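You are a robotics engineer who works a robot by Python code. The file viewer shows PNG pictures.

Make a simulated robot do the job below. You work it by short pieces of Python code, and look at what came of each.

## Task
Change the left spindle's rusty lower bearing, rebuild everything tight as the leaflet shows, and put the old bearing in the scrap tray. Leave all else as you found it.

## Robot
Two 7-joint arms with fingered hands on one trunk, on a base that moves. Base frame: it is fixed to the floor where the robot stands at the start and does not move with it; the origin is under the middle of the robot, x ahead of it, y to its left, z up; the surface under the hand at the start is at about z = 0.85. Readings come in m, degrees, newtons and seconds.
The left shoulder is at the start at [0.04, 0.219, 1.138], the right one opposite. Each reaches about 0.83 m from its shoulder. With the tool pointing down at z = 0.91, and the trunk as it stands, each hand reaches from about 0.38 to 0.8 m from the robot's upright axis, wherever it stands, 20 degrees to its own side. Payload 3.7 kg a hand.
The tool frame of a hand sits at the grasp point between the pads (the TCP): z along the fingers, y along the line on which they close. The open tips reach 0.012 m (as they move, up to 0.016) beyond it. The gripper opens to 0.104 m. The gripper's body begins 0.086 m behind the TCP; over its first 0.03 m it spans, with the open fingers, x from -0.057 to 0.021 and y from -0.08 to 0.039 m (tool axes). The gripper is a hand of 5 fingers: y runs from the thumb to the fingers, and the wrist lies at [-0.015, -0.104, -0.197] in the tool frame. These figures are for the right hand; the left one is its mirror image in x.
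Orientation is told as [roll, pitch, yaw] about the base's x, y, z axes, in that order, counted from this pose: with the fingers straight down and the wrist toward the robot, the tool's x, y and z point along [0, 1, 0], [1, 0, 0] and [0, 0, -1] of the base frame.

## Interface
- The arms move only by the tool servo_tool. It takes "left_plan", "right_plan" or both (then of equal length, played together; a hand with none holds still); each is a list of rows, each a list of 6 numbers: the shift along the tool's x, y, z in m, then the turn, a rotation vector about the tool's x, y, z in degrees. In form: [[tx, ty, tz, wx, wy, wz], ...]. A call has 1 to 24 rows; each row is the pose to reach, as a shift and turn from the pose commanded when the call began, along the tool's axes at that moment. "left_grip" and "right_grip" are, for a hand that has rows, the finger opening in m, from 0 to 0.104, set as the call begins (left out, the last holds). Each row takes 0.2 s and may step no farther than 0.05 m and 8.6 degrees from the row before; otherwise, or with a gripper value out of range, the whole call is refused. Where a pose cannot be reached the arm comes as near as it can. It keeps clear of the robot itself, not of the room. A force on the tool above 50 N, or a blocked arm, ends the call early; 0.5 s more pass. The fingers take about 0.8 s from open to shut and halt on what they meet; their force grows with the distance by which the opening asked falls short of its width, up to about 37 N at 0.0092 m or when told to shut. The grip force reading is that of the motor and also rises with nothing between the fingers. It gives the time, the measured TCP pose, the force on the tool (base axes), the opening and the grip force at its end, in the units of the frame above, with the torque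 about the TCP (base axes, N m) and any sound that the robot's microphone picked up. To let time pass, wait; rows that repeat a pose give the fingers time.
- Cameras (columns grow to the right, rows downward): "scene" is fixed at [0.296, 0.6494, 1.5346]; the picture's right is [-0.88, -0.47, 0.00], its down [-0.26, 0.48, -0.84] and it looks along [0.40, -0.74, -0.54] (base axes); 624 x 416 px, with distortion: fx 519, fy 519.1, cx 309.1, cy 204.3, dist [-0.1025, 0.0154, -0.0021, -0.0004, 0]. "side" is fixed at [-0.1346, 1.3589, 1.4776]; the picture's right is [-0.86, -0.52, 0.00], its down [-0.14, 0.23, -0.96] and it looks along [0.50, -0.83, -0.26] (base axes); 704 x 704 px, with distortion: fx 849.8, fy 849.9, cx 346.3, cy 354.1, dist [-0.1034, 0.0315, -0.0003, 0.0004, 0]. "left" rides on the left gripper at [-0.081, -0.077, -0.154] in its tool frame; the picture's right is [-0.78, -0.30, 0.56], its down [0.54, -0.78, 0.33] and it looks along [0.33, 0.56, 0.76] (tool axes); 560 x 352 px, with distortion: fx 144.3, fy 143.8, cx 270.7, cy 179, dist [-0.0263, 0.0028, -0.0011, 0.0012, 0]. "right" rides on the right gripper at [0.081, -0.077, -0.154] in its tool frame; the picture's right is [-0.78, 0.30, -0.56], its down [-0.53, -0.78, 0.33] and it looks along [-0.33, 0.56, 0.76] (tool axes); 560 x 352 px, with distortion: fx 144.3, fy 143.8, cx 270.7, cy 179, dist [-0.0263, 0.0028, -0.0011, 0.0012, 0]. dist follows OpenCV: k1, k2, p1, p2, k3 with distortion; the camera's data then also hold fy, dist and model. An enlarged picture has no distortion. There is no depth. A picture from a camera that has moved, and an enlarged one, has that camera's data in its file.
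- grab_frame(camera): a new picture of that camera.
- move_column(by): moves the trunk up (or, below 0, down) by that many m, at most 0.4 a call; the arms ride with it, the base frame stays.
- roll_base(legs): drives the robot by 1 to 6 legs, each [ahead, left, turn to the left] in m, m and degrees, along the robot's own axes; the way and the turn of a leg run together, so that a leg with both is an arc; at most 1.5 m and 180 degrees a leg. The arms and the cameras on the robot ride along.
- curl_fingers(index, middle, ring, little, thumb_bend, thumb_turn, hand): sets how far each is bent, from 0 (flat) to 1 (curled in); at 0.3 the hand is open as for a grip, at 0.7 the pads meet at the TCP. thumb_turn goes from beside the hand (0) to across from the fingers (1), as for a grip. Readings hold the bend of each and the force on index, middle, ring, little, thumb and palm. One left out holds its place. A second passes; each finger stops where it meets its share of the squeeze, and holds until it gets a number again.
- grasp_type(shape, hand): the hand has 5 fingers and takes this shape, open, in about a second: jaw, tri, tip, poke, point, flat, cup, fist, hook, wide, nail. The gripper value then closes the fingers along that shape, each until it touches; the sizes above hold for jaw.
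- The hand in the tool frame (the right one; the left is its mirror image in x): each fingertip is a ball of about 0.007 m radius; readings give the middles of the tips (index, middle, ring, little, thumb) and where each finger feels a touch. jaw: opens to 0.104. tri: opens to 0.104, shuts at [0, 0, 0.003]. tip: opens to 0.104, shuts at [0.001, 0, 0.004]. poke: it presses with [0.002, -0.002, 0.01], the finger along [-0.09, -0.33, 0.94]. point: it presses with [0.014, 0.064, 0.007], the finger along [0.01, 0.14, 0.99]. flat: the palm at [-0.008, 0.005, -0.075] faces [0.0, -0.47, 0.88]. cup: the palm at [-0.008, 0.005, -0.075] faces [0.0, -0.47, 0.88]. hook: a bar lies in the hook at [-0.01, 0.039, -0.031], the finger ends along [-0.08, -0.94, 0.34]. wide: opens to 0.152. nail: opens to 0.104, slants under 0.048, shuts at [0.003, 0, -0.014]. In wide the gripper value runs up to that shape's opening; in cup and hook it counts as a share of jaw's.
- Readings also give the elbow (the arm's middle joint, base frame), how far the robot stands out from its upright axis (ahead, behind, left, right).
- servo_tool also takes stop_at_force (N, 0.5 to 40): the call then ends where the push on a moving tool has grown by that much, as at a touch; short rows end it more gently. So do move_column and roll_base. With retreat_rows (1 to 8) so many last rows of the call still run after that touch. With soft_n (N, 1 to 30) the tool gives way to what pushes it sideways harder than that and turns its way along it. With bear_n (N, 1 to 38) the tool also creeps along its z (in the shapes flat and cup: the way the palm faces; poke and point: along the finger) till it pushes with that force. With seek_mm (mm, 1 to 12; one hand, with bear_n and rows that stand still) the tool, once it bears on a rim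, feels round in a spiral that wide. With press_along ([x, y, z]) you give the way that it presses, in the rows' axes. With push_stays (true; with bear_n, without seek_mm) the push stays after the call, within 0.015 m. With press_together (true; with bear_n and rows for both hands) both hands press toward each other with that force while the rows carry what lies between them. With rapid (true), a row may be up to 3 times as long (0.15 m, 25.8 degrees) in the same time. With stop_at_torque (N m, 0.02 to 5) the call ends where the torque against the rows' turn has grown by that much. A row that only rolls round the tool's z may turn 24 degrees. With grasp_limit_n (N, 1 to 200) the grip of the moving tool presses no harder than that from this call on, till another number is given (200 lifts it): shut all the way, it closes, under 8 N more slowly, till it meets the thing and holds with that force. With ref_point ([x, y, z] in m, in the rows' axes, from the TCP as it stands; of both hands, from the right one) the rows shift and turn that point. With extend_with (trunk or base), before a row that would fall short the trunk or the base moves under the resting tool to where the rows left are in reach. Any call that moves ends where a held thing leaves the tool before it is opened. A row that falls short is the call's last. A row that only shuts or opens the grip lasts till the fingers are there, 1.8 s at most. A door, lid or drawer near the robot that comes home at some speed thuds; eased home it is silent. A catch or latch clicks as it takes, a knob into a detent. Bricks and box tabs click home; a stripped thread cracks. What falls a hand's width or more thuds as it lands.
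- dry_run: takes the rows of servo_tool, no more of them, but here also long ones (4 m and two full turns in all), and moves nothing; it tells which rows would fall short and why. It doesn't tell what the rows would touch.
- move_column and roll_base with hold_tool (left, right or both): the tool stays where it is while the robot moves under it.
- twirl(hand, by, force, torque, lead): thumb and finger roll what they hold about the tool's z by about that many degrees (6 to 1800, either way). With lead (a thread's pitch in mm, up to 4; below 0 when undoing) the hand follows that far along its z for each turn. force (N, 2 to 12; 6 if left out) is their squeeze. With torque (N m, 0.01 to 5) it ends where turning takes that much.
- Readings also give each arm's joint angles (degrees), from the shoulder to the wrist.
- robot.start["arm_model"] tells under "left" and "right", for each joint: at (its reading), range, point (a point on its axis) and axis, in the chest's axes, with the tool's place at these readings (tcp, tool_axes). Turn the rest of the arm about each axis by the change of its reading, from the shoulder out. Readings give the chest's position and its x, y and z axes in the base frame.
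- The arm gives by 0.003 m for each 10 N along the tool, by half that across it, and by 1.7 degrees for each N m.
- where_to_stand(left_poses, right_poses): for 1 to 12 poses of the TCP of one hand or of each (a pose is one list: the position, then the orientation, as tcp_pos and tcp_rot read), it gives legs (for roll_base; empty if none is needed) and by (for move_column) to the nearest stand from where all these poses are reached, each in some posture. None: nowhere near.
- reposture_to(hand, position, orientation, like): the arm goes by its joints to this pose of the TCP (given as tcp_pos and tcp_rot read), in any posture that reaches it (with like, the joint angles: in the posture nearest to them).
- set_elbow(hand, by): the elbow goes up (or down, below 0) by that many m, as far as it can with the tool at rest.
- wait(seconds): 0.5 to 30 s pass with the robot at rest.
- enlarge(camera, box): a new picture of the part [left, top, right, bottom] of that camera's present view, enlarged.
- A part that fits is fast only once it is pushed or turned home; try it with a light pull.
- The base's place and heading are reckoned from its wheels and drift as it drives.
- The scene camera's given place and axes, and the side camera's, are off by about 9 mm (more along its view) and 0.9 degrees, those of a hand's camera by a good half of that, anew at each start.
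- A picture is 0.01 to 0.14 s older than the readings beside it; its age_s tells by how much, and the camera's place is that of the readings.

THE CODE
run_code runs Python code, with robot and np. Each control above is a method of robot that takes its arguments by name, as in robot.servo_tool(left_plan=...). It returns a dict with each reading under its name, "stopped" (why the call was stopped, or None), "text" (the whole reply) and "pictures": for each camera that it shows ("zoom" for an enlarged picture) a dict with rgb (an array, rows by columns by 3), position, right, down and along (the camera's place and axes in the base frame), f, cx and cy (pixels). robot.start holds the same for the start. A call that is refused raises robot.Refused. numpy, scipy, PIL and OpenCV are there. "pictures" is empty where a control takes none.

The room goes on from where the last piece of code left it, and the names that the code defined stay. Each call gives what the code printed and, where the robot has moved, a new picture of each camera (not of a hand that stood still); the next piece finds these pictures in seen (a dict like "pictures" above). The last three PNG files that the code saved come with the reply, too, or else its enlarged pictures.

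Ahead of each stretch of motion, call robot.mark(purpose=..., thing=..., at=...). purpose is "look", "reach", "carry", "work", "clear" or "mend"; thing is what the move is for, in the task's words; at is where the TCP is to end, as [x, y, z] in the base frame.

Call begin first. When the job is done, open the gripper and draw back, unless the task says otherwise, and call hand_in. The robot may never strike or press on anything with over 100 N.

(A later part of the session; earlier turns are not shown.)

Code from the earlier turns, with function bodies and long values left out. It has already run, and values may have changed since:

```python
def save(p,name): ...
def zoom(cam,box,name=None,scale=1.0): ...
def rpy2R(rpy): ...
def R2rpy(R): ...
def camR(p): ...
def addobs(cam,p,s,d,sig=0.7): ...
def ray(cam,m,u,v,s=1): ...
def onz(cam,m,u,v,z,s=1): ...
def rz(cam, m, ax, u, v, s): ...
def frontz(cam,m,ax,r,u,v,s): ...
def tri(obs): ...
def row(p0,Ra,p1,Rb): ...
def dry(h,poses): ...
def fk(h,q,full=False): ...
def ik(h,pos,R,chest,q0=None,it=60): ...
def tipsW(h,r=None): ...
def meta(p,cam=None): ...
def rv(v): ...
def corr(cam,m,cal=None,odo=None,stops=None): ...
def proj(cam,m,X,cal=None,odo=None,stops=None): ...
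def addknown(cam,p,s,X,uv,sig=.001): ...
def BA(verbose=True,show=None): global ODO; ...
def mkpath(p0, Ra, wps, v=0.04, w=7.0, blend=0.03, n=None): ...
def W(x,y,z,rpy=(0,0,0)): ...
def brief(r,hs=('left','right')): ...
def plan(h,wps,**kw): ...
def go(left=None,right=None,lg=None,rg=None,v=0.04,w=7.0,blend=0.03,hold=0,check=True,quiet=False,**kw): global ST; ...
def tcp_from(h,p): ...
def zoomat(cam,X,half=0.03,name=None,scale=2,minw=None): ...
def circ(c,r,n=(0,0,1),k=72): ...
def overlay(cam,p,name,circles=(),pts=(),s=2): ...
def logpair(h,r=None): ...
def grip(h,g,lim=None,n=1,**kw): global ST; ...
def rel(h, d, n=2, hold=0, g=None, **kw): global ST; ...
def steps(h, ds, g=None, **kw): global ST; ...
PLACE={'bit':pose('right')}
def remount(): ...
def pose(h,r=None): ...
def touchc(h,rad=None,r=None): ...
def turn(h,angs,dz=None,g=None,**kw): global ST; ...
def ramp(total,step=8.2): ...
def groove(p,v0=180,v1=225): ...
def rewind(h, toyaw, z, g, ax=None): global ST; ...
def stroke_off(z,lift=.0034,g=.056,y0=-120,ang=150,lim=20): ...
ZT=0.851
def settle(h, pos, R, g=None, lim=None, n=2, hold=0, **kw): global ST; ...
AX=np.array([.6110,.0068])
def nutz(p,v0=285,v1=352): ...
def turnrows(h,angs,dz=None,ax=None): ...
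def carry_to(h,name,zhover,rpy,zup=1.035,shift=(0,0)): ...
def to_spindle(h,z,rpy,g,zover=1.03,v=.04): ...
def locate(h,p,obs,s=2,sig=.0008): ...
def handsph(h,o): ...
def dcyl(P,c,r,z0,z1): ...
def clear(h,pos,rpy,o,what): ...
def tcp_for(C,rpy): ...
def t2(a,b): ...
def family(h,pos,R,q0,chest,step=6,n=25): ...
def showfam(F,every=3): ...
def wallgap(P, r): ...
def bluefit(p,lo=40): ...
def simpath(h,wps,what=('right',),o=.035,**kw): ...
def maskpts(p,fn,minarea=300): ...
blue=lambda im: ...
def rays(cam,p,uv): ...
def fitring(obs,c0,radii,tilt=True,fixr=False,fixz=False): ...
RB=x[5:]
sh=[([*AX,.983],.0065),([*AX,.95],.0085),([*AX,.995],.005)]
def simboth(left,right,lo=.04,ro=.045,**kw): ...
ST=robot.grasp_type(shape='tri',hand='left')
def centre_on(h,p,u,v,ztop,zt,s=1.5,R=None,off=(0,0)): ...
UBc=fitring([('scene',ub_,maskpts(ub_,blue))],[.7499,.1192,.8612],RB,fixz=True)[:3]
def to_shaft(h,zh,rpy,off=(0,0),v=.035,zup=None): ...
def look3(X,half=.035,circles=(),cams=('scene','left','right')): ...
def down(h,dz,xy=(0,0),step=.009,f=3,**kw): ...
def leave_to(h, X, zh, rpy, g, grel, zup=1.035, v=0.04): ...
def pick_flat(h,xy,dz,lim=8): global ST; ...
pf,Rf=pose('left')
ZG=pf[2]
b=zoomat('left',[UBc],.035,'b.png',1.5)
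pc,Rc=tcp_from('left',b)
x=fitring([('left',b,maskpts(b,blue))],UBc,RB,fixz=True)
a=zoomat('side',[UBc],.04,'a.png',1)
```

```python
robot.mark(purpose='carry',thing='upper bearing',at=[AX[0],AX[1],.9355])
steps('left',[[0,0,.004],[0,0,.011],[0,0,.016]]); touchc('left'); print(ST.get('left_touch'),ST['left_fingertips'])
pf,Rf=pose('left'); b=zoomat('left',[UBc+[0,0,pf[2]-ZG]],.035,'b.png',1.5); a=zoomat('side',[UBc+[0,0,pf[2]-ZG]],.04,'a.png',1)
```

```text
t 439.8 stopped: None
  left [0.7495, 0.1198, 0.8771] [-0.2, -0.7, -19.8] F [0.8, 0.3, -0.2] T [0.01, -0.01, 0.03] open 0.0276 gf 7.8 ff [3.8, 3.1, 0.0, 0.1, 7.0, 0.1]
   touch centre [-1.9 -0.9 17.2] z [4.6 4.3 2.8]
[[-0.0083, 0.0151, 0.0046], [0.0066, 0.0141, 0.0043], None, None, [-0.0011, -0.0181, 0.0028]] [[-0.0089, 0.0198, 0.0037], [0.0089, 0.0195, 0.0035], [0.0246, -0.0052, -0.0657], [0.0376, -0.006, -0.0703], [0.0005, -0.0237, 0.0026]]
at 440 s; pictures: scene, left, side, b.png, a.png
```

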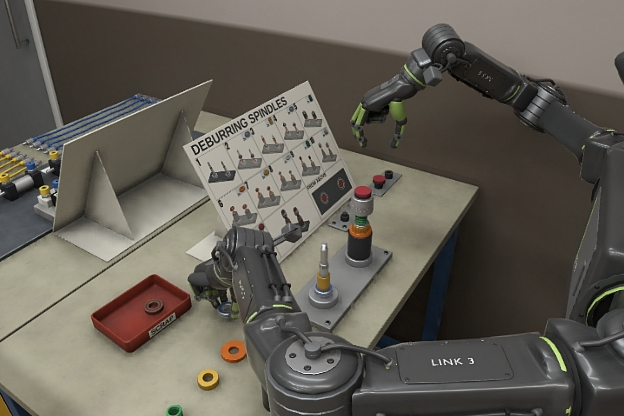

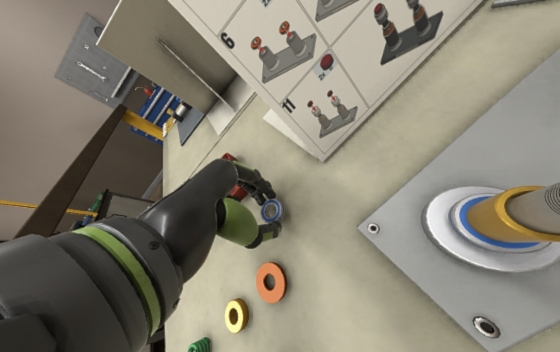

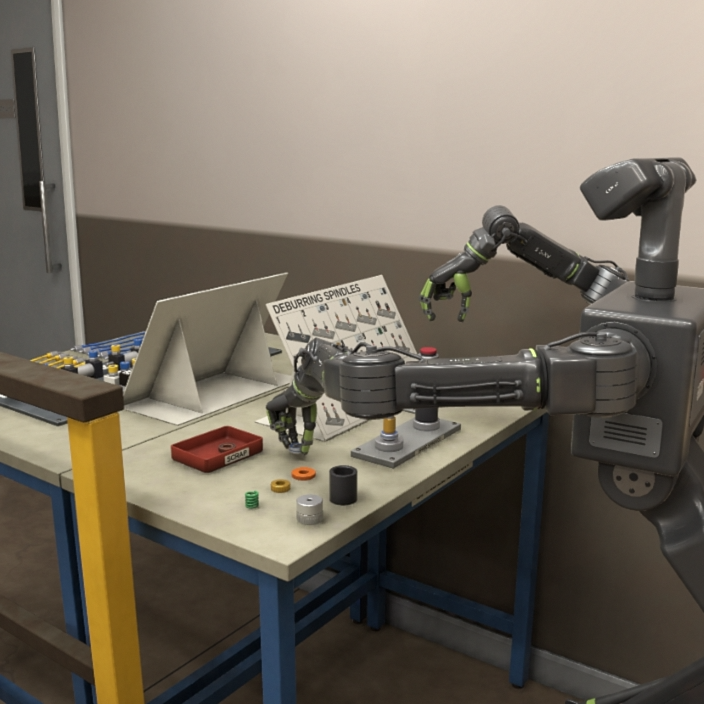

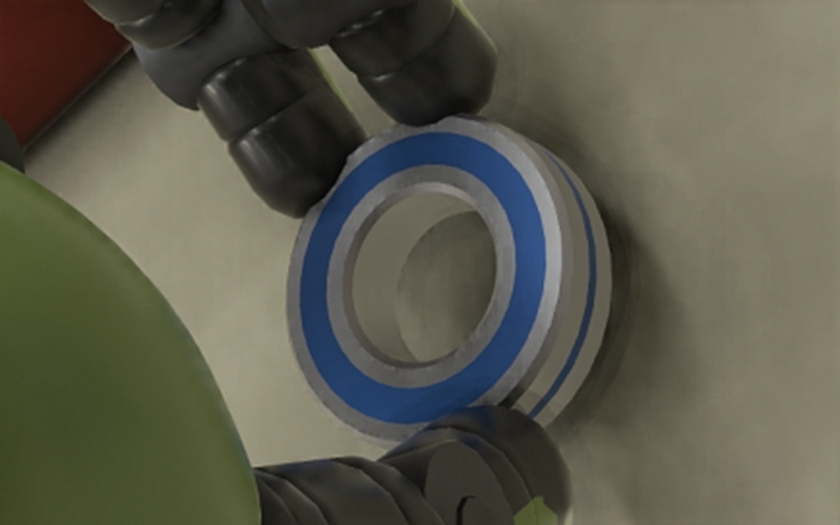

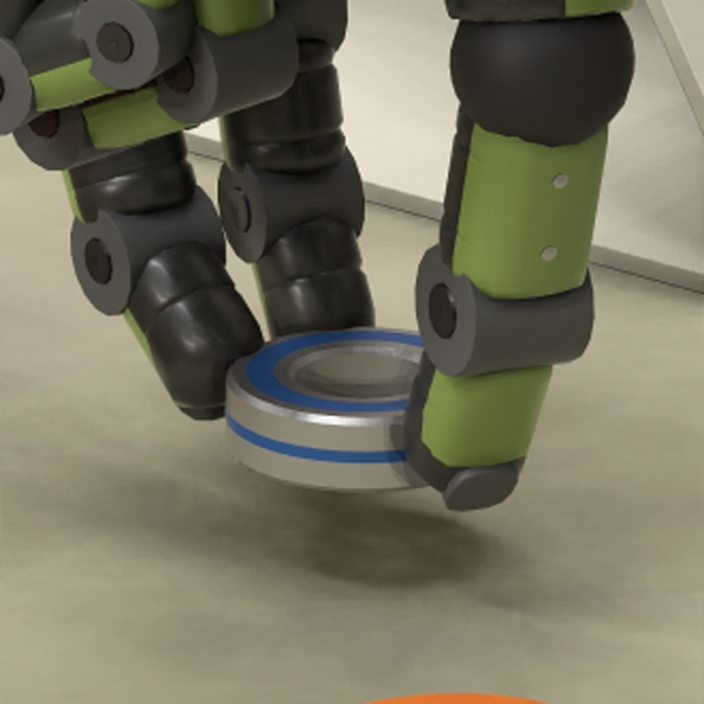

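```python
to_shaft('left',1.013,(0,-.6,-10),off=(.0015,.0008),v=.032,zup=.96)
pf,Rf=pose('left'); print('tcp',pf,R2rpy(Rf)); touchc('left')
a,b,d=look3([[*AX,1.0]],.03,sh+[([*AX,pf[2]-.0015],.015)],cams=('side','left','right'))
```

```text
t 442.5 stopped: None
  left [0.6108, 0.0062, 1.0109] [0.0, -0.6, -9.9] F [0.6, -0.1, -0.5] T [0.02, 0.0, 0.02] open 0.0268 gf 5.9 ff [3.2, 2.3, 0.1, 0.1, 5.1, 0.0]
tcp [0.6106 0.0065 1.0113] [-0.0319 -0.6226 -9.7517]
   touch centre [-1.8 -1.1 17.1] z [4.3 4.  3.3]
at 442 s; pictures: scene, left, side, a.png, b.png, c.png
```

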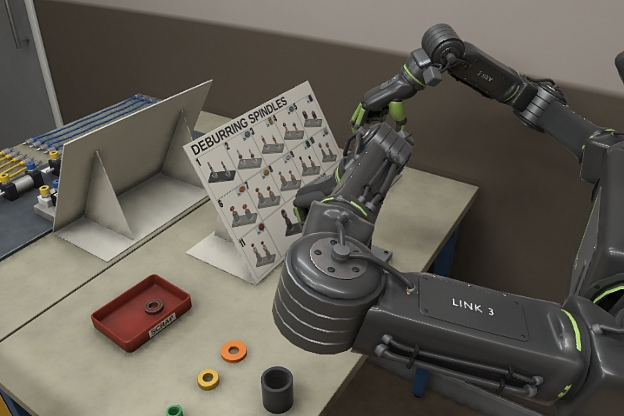

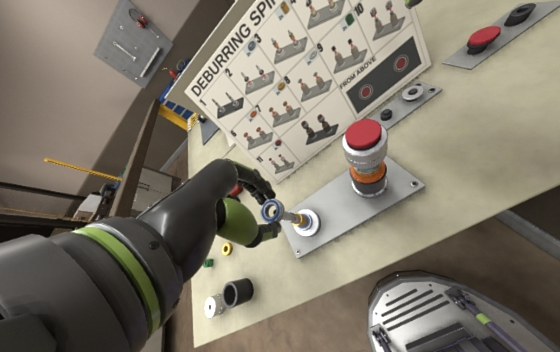

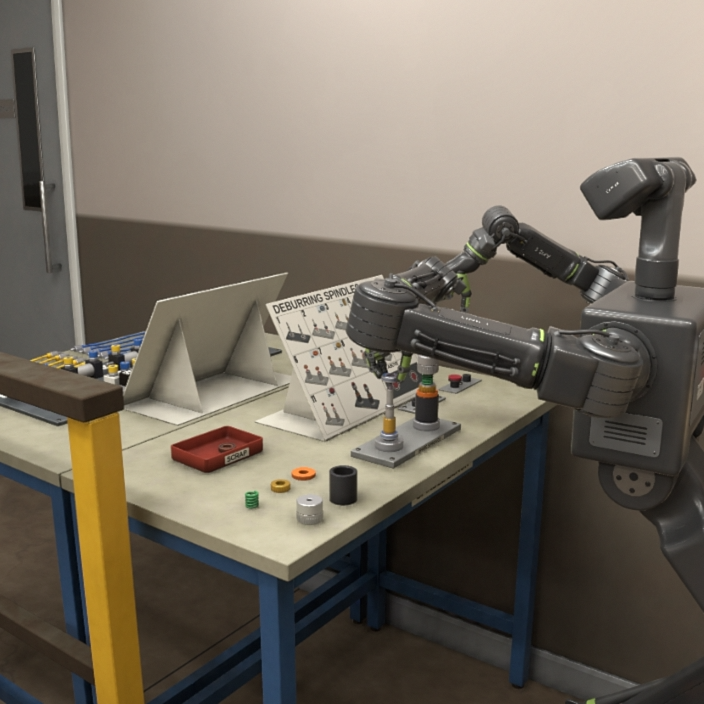

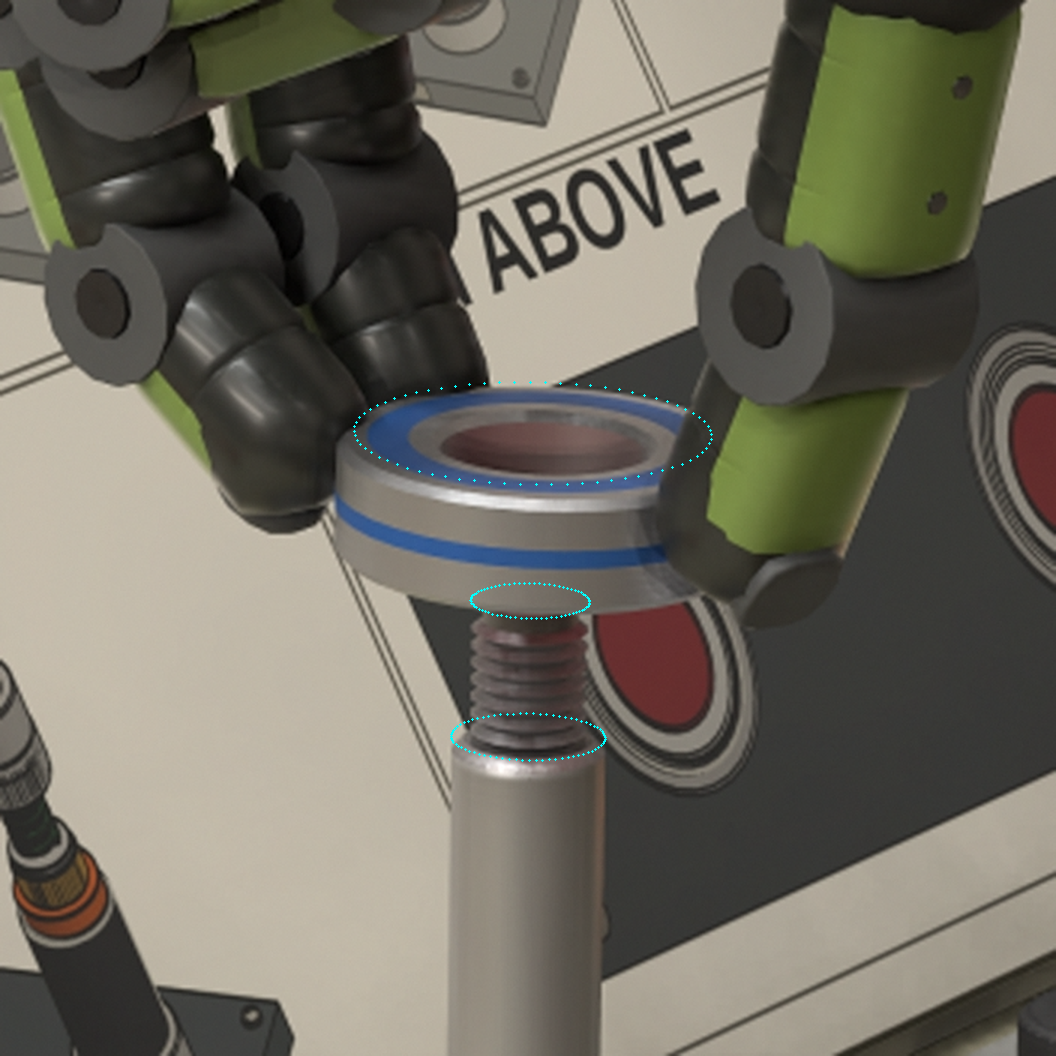

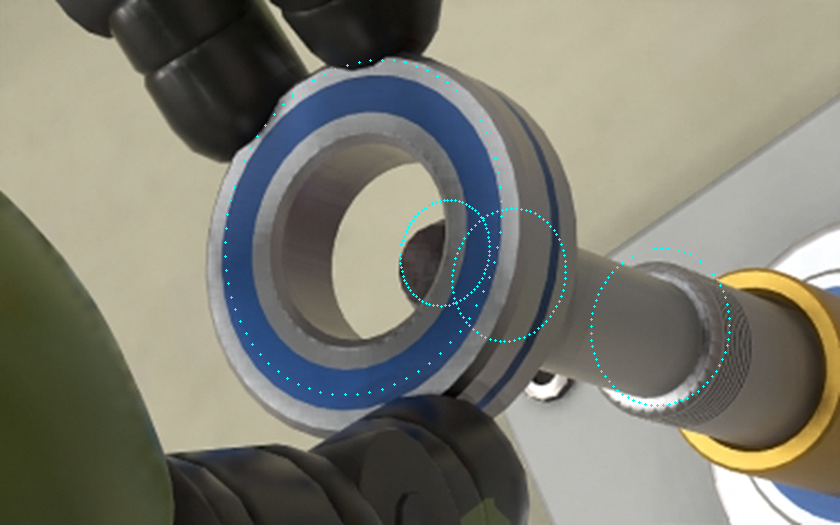

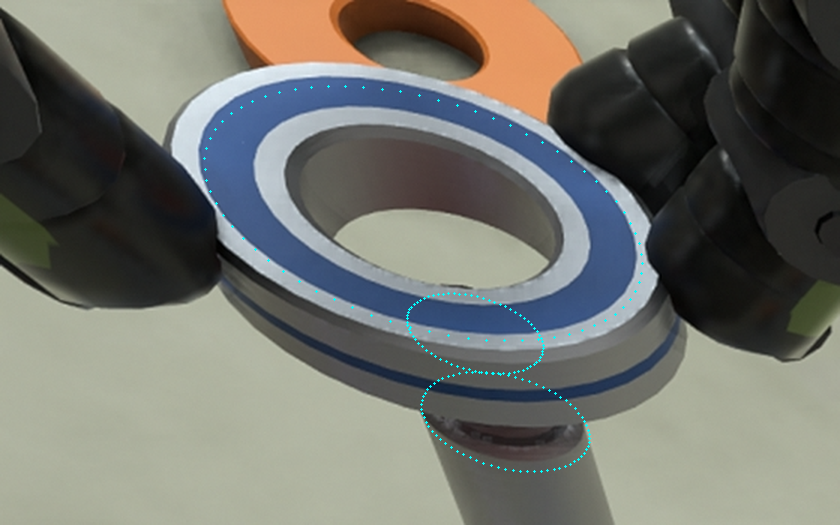

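```python
steps('left',[[.0005,.0005,-.003]]+[[.0008,.0007,-z] for z in(.010,.020,.030,.040,.046,.050,.054,.060,.067,.072,.075,.078,.080)],stop_at_force=4.5)
pf,Rf=pose('left'); print('tcp',pf,R2rpy(Rf)); touchc('left')
a,b,d=look3([[*AX,.925]],.035,[([*AX,.9343],.015),([*AX,.8943],.015)],cams=('side','left','right'))
```

```text
t 446.9 stopped: stopped in row 14 (left hand): the force on the tool changed by as much as was asked; the commanded pose now lies on the row's line, as far along as the tool got
  left [0.6133, 0.0072, 0.9357] [0.0, -0.5, -9.9] F [-2.7, 1.0, 0.9] T [-0.01, 0.03, 0.01] open 0.0283 gf 8.6 ff [4.3, 1.9, 0.0, 0.0, 8.6, 0.0]
tcp [0.6129 0.0081 0.9361] [-0.003  -0.5639 -9.834 ]
   touch centre [-1.5 -1.9 17.1] z [3.8 3.  3.4]
at 447 s; pictures: scene, left, side, a.png, b.png, c.png
```

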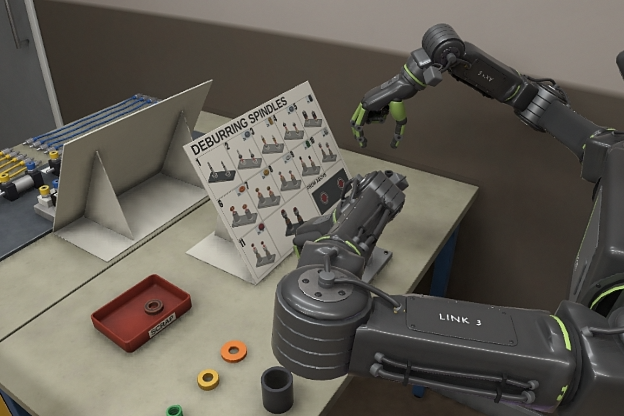

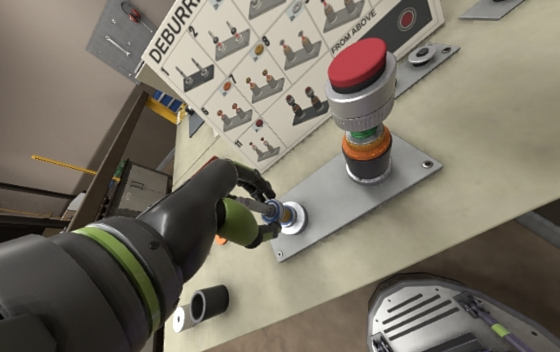

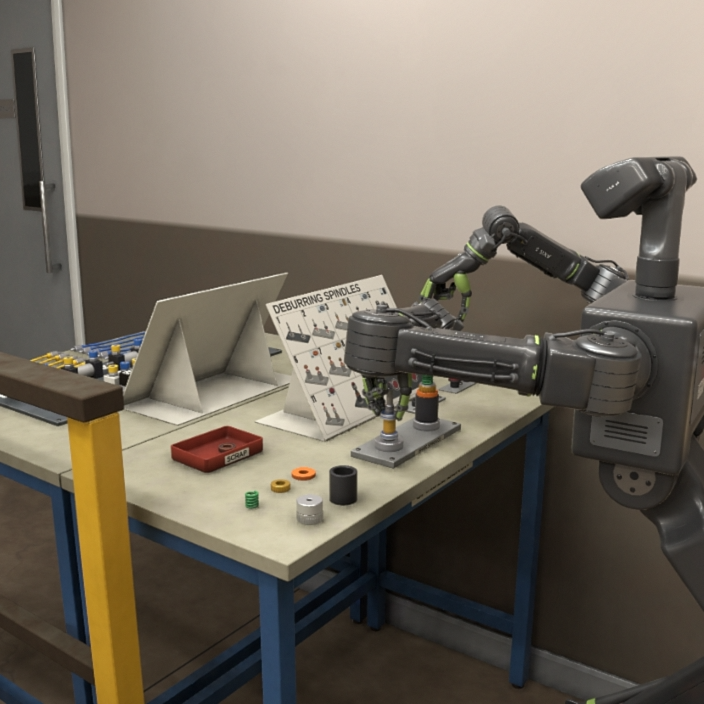

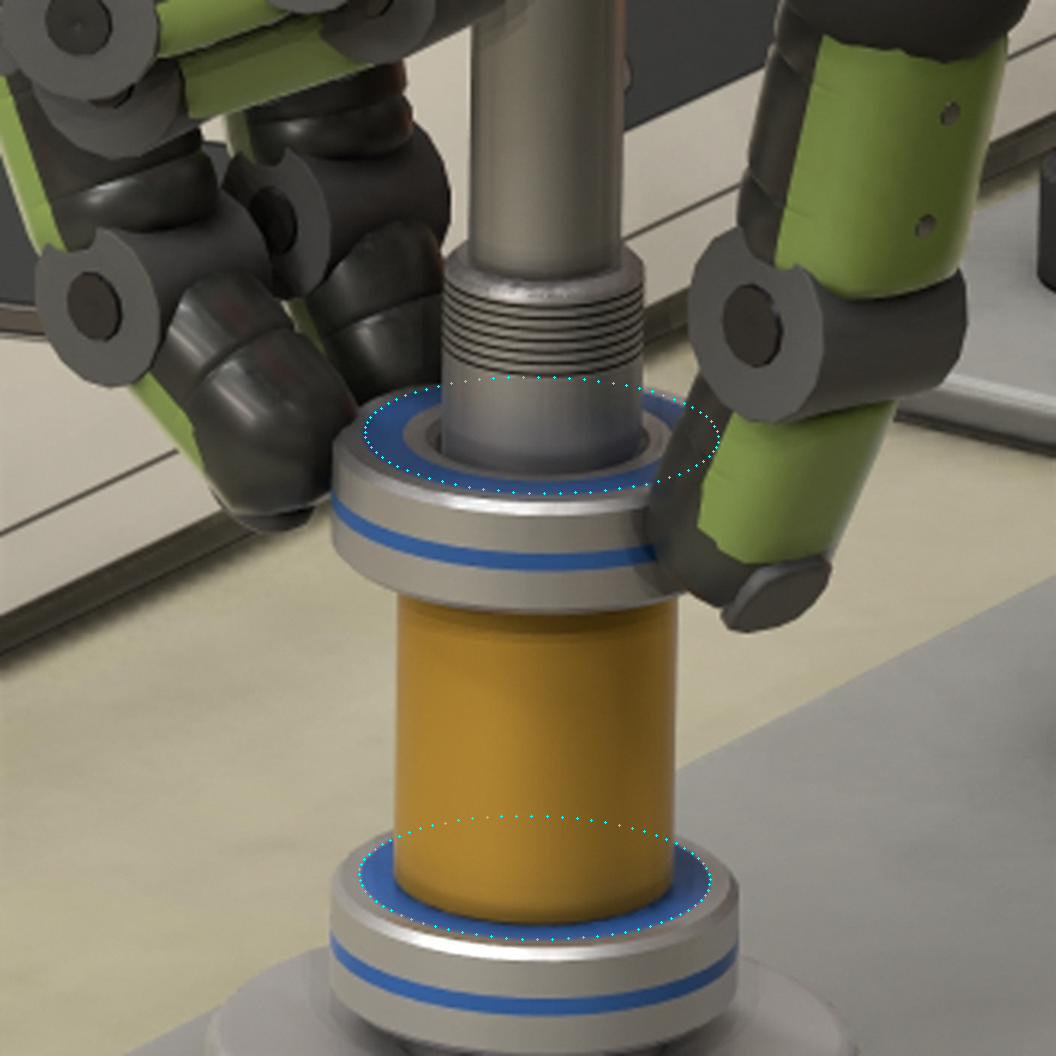

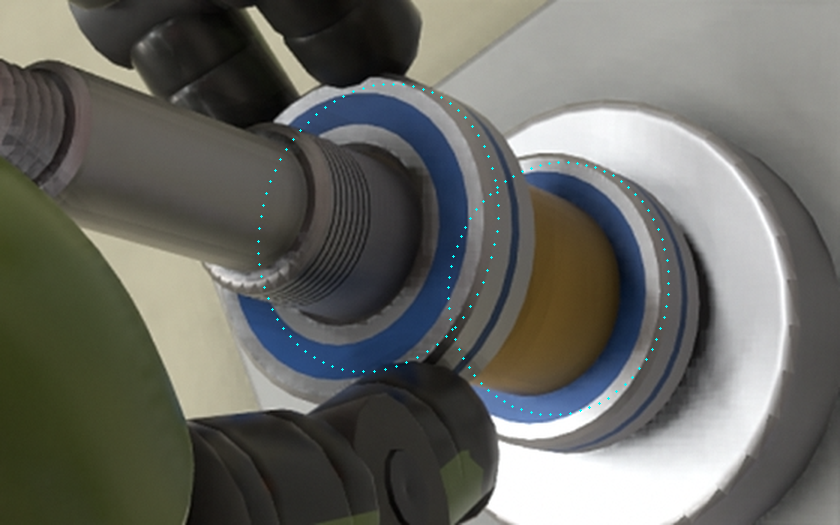

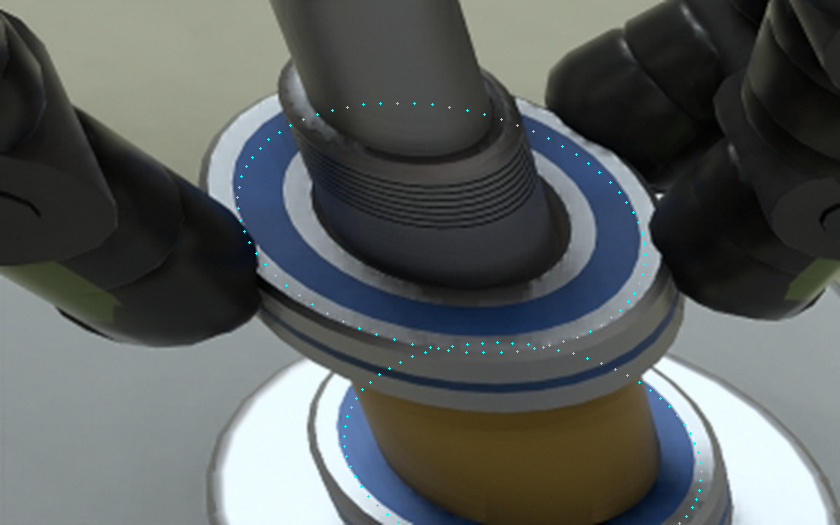

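```python
robot.mark(purpose='clear',thing='upper bearing',at=[AX[0],AX[1],1.035])
grip('left',.052,n=1)
hp=PLACE['housing'][0]
robot.mark(purpose='reach',thing='housing',at=[float(hp[0]),float(hp[1]),.8995])
leave_to('left',hp,.902,(0,0,-10),.068,None)
pf,Rf=pose('left'); print('tcp',pf,R2rpy(Rf))
b=zoomat('left',[[hp[0],hp[1],.9]],.04,None); overlay('left',b,'b.png',circles=[([pf[0],pf[1],.9047],.024)],s=1.5)
```

```text
t 448.4 stopped: None
  left [0.6135, 0.0076, 0.9355] [0.0, -0.5, -9.9] F [-0.52, 0.13, 0.41] T [-0.01, 0.0, 0.02] open 0.0516 gf 0.0 ff [0.0, 0.0, 0.1, 0.0, 0.1, 0.0]
   tips [-0.0096, 0.0331, 0.0044] [0.0082, 0.033, 0.0045] [-0.0006, -0.0342, 0.0029]
t 451.3 stopped: None
  left [0.5749, 0.2333, 0.9015] [0.2, -0.3, -9.8] F [0.9, -0.6, -0.7] T [0.0, -0.01, 0.0] open 0.0678 gf 0.0 ff [0.0, 0.1, 0.0, 0.0, 0.0, 0.0]
tcp [0.5748 0.2344 0.9018] [ 0.186  -0.2759 -9.8033]
at 451 s; pictures: scene, left, side, b.png
```

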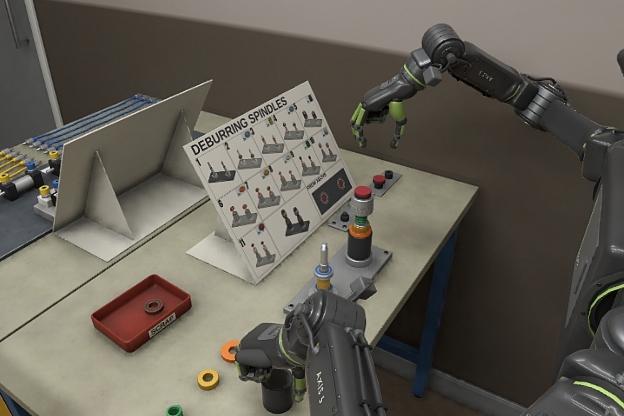

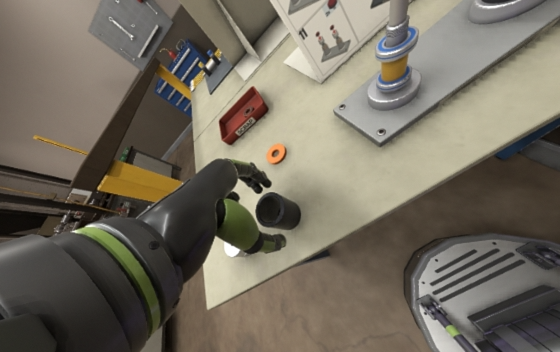

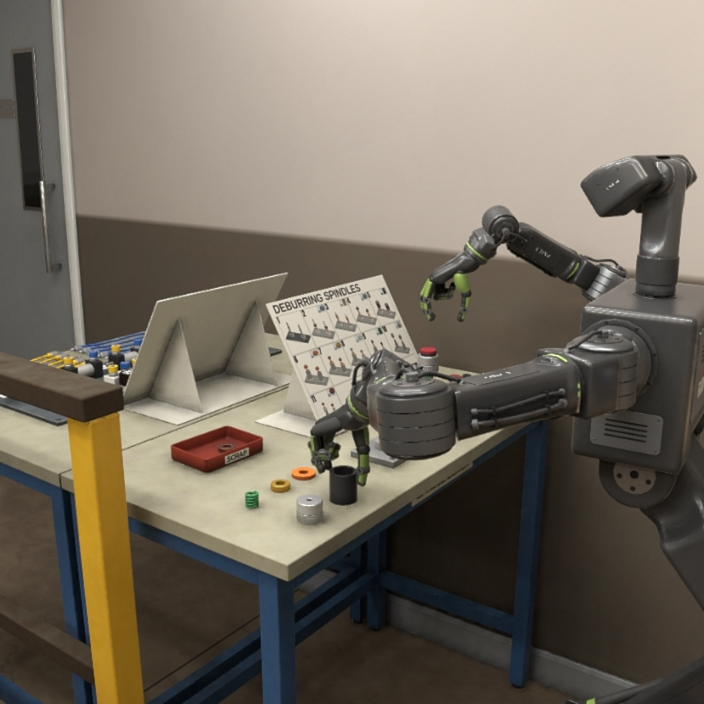

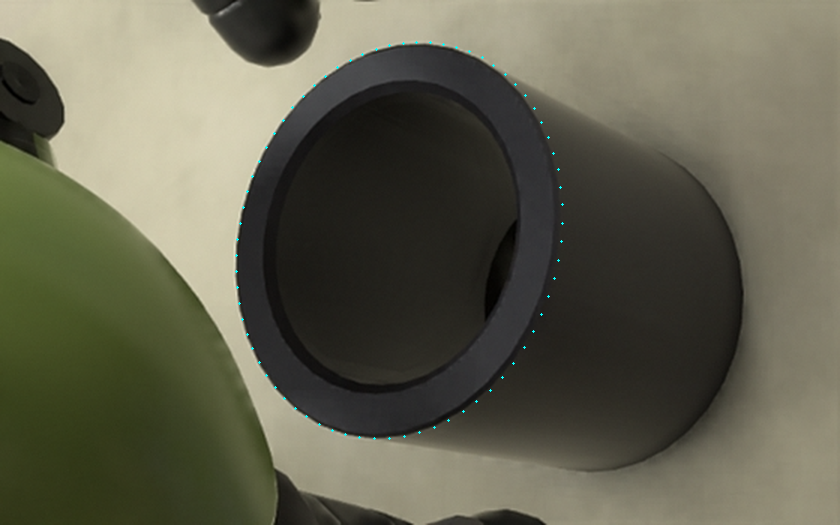

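```python
steps('left',[[0,0,-.002]],g=.056)
grip('left',0.0,15,n=2); s=touchc('left'); pf,Rf=pose('left'); ZG=pf[2]; print(pf)
assert ST['left_grasp_force']>8
robot.mark(purpose='carry',thing='housing',at=[AX[0],AX[1],.929])
to_shaft('left',1.052,(0,0,-10),off=(.001,.0003),v=.035,zup=.99)
pf,Rf=pose('left'); print('tcp',pf,R2rpy(Rf)); touchc('left')
zb=pf[2]-(ZG-ZT)
a,b,d=look3([[*AX,1.015]],.045,sh+[([*AX,zb],.024),([*AX,zb+.0537],.024)],cams=('side','left','right'))
```

```text
t 452.0 stopped: None
  left [0.5746, 0.2341, 0.9007] [0.2, -0.3, -9.9] F [0.2, -0.7, 0.3] T [-0.02, 0.01, -0.01] open 0.0541 gf 0.0 ff [0.0, 0.1, 0.0, 0.0, 0.0, 0.0]
t 453.3 stopped: None
  left [0.5755, 0.2338, 0.899] [0.2, -0.3, -9.9] F [0.06, -0.05, -0.08] T [-0.03, 0.01, -0.01] open 0.0401 gf 14.7 ff [6.9, 5.3, 0.0, 0.0, 13.3, 0.0]
   tips [-0.0094, 0.0263, 0.004] [0.0086, 0.0256, 0.0031] [-0.0002, -0.0291, 0.0032]
   touch centre [-2.4 -1.1 23.6] z [3.6 2.5 3.6]
[0.5747 0.2345 0.8994]
t 456.2 stopped: None
  left [0.6119, 0.0049, 1.05] [0.0, 0.3, -9.9] F [0.2, 0.7, -3.6] T [0.0, 0.0, 0.04] open 0.0379 gf 15.2 ff [7.5, 6.4, 0.0, 0.0, 13.5, 0.0]
tcp [0.6115 0.0056 1.0509] [-0.008   0.2583 -9.8285]
   touch centre [-1.9 -0.3 23.1] z [3.8 4.5 1.8]
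at 456 s; pictures: scene, left, side, a.png, b.png, c.png
```

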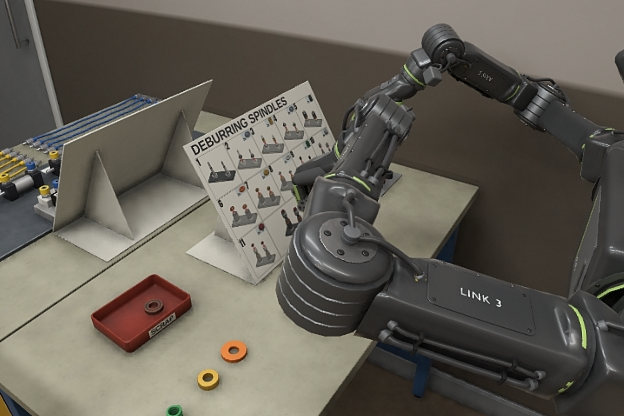

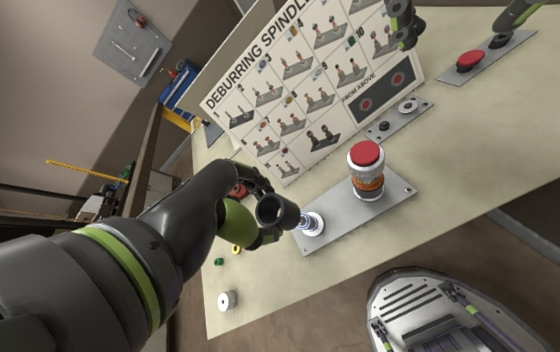

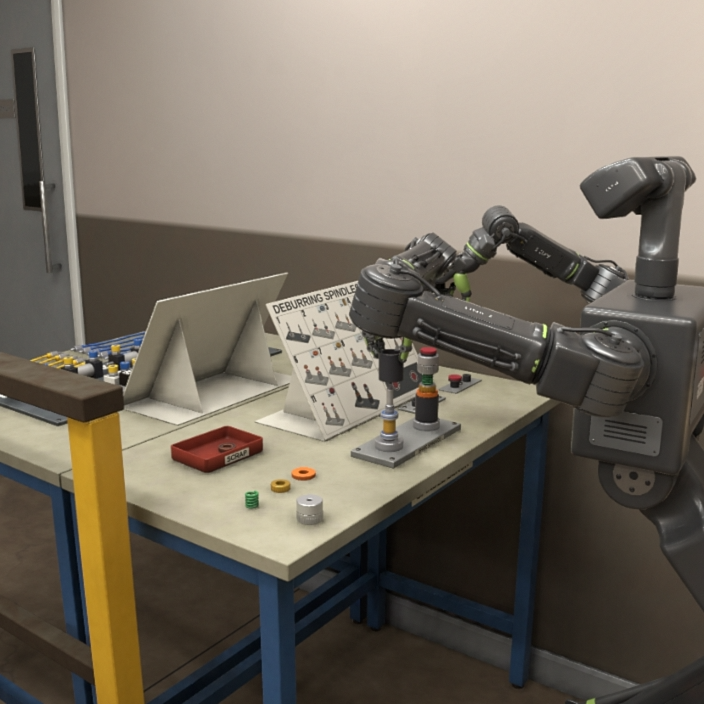

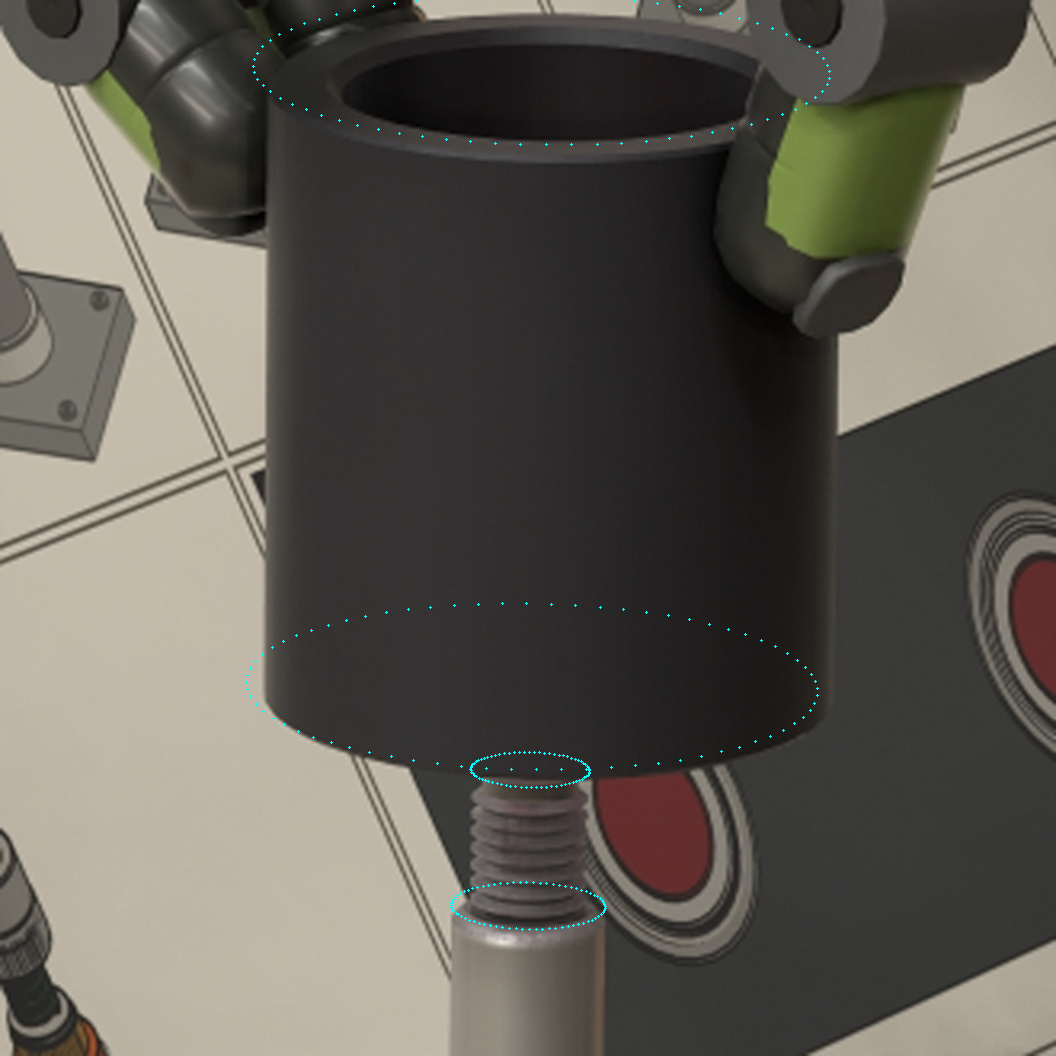

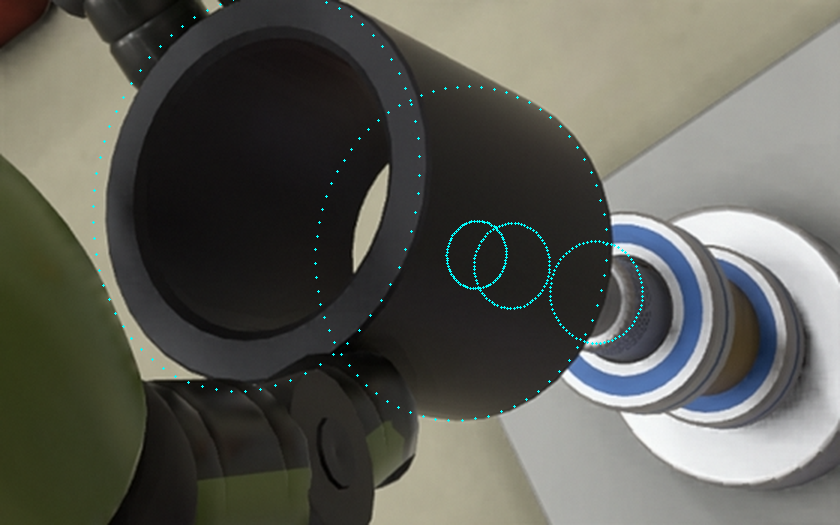

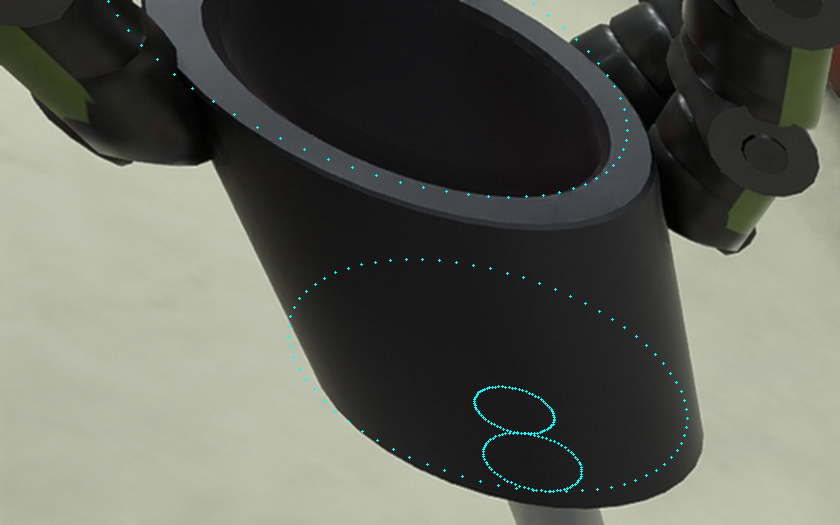

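```python
steps('left',[[-.0002,.0018,-.005],[-.0003,.0026,-.016],[-.0003,.0026,-.030],[-.0003,.0026,-.044],[-.0003,.0026,-.055],[-.0003,.0026,-.061]])
pf,Rf=pose('left'); print('tcp',pf,R2rpy(Rf)); zb=pf[2]-(ZG-ZT)-.0005
a,b,d=look3([[*AX,.95]],.045,[([*AX,zb],.024),([*AX,zb+.0537],.024),([*AX,.9243],.0175),([*AX,.995],.005)],cams=('side','left','right'))
```

```text
t 457.8 stopped: None
  left [0.6123, 0.0067, 0.9898] [0.0, 0.2, -9.9] F [-0.2, 0.1, -2.2] T [-0.02, -0.01, -0.01] open 0.0379 gf 15.2 ff [7.5, 6.4, 0.0, 0.0, 13.3, 0.1]
tcp [0.6124 0.0073 0.9909] [-0.0205  0.1943 -9.8695]
at 458 s; pictures: scene, left, side, a.png, b.png, c.png
```

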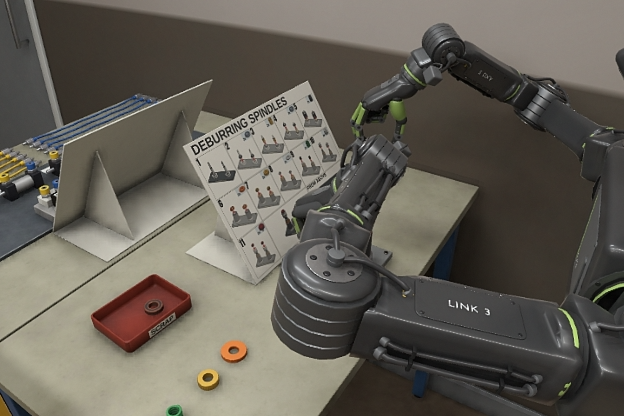

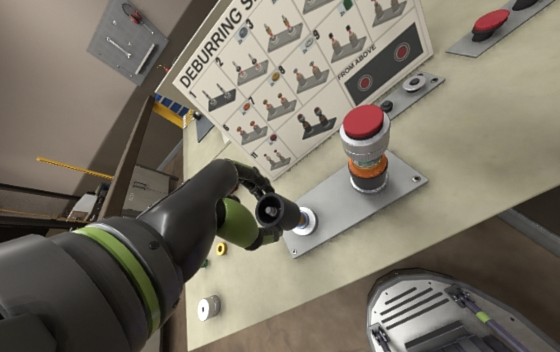

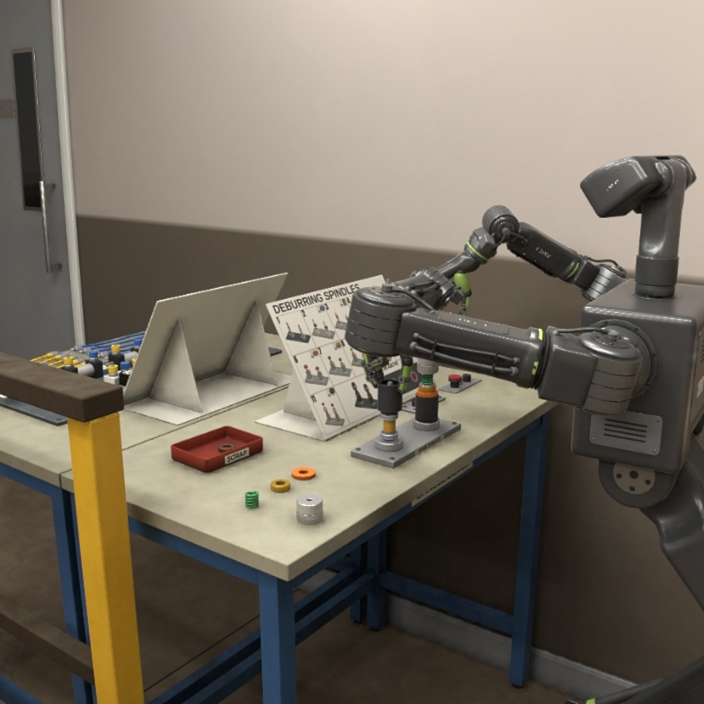

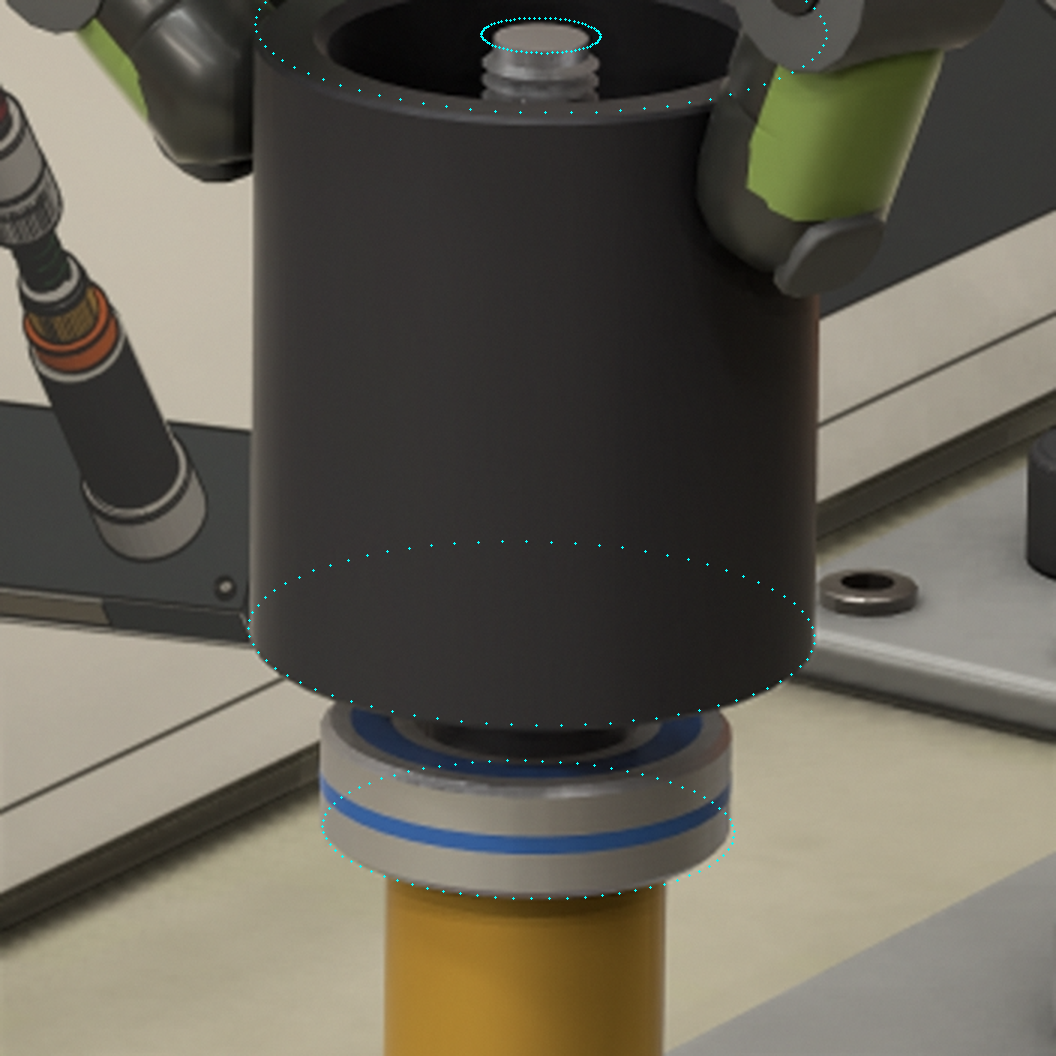

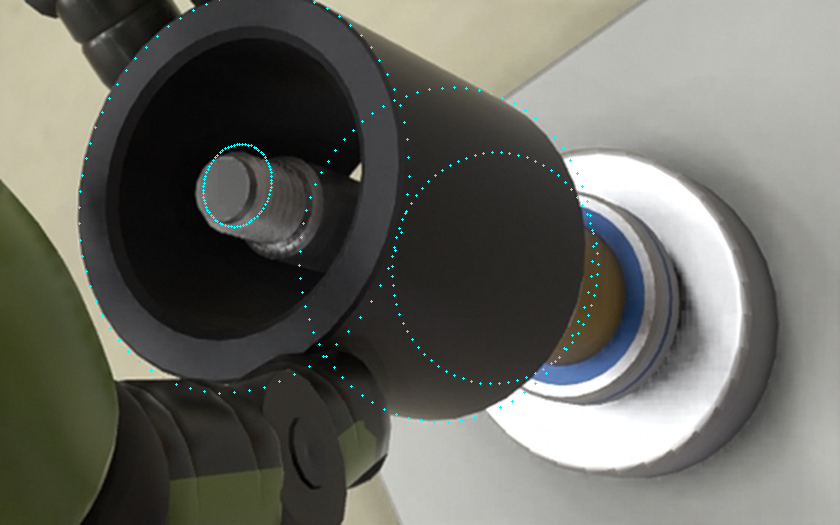

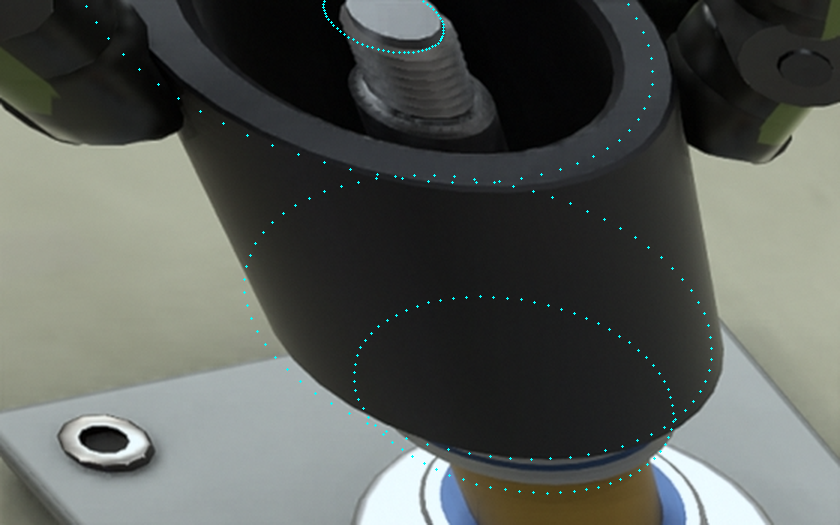

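```python
zs=(.004,.008,.012,.020,.029,.038,.044,.048,.053,.058,.061,.064,.067)
steps('left',[[-.0003-z*.012,0,-z] for z in zs],stop_at_force=8)
pf,Rf=pose('left'); print('tcp',pf,R2rpy(Rf))
a,b,d=look3([[*AX,.91]],.045,[([*AX,.8803],.024),([*AX,.934],.024),([*AX,.9343],.015)],cams=('side','left','right'))
```

```text
t 461.6 stopped: stopped in row 13 (left hand): the force on the tool changed by as much as was asked; the commanded pose now lies on the row's line, as far along as the tool got
  left [0.6106, 0.0076, 0.9296] [-0.1, -0.2, -9.9] F [0.5, 0.4, -0.6] T [0.01, 0.01, -0.01] open 0.0378 gf 15.1 ff [7.9, 7.0, 0.0, 0.1, 14.2, 0.0]
tcp [0.6108 0.0075 0.93  ] [-0.0685 -0.1878 -9.866 ]
at 462 s; pictures: scene, left, side, a.png, b.png, c.png
```

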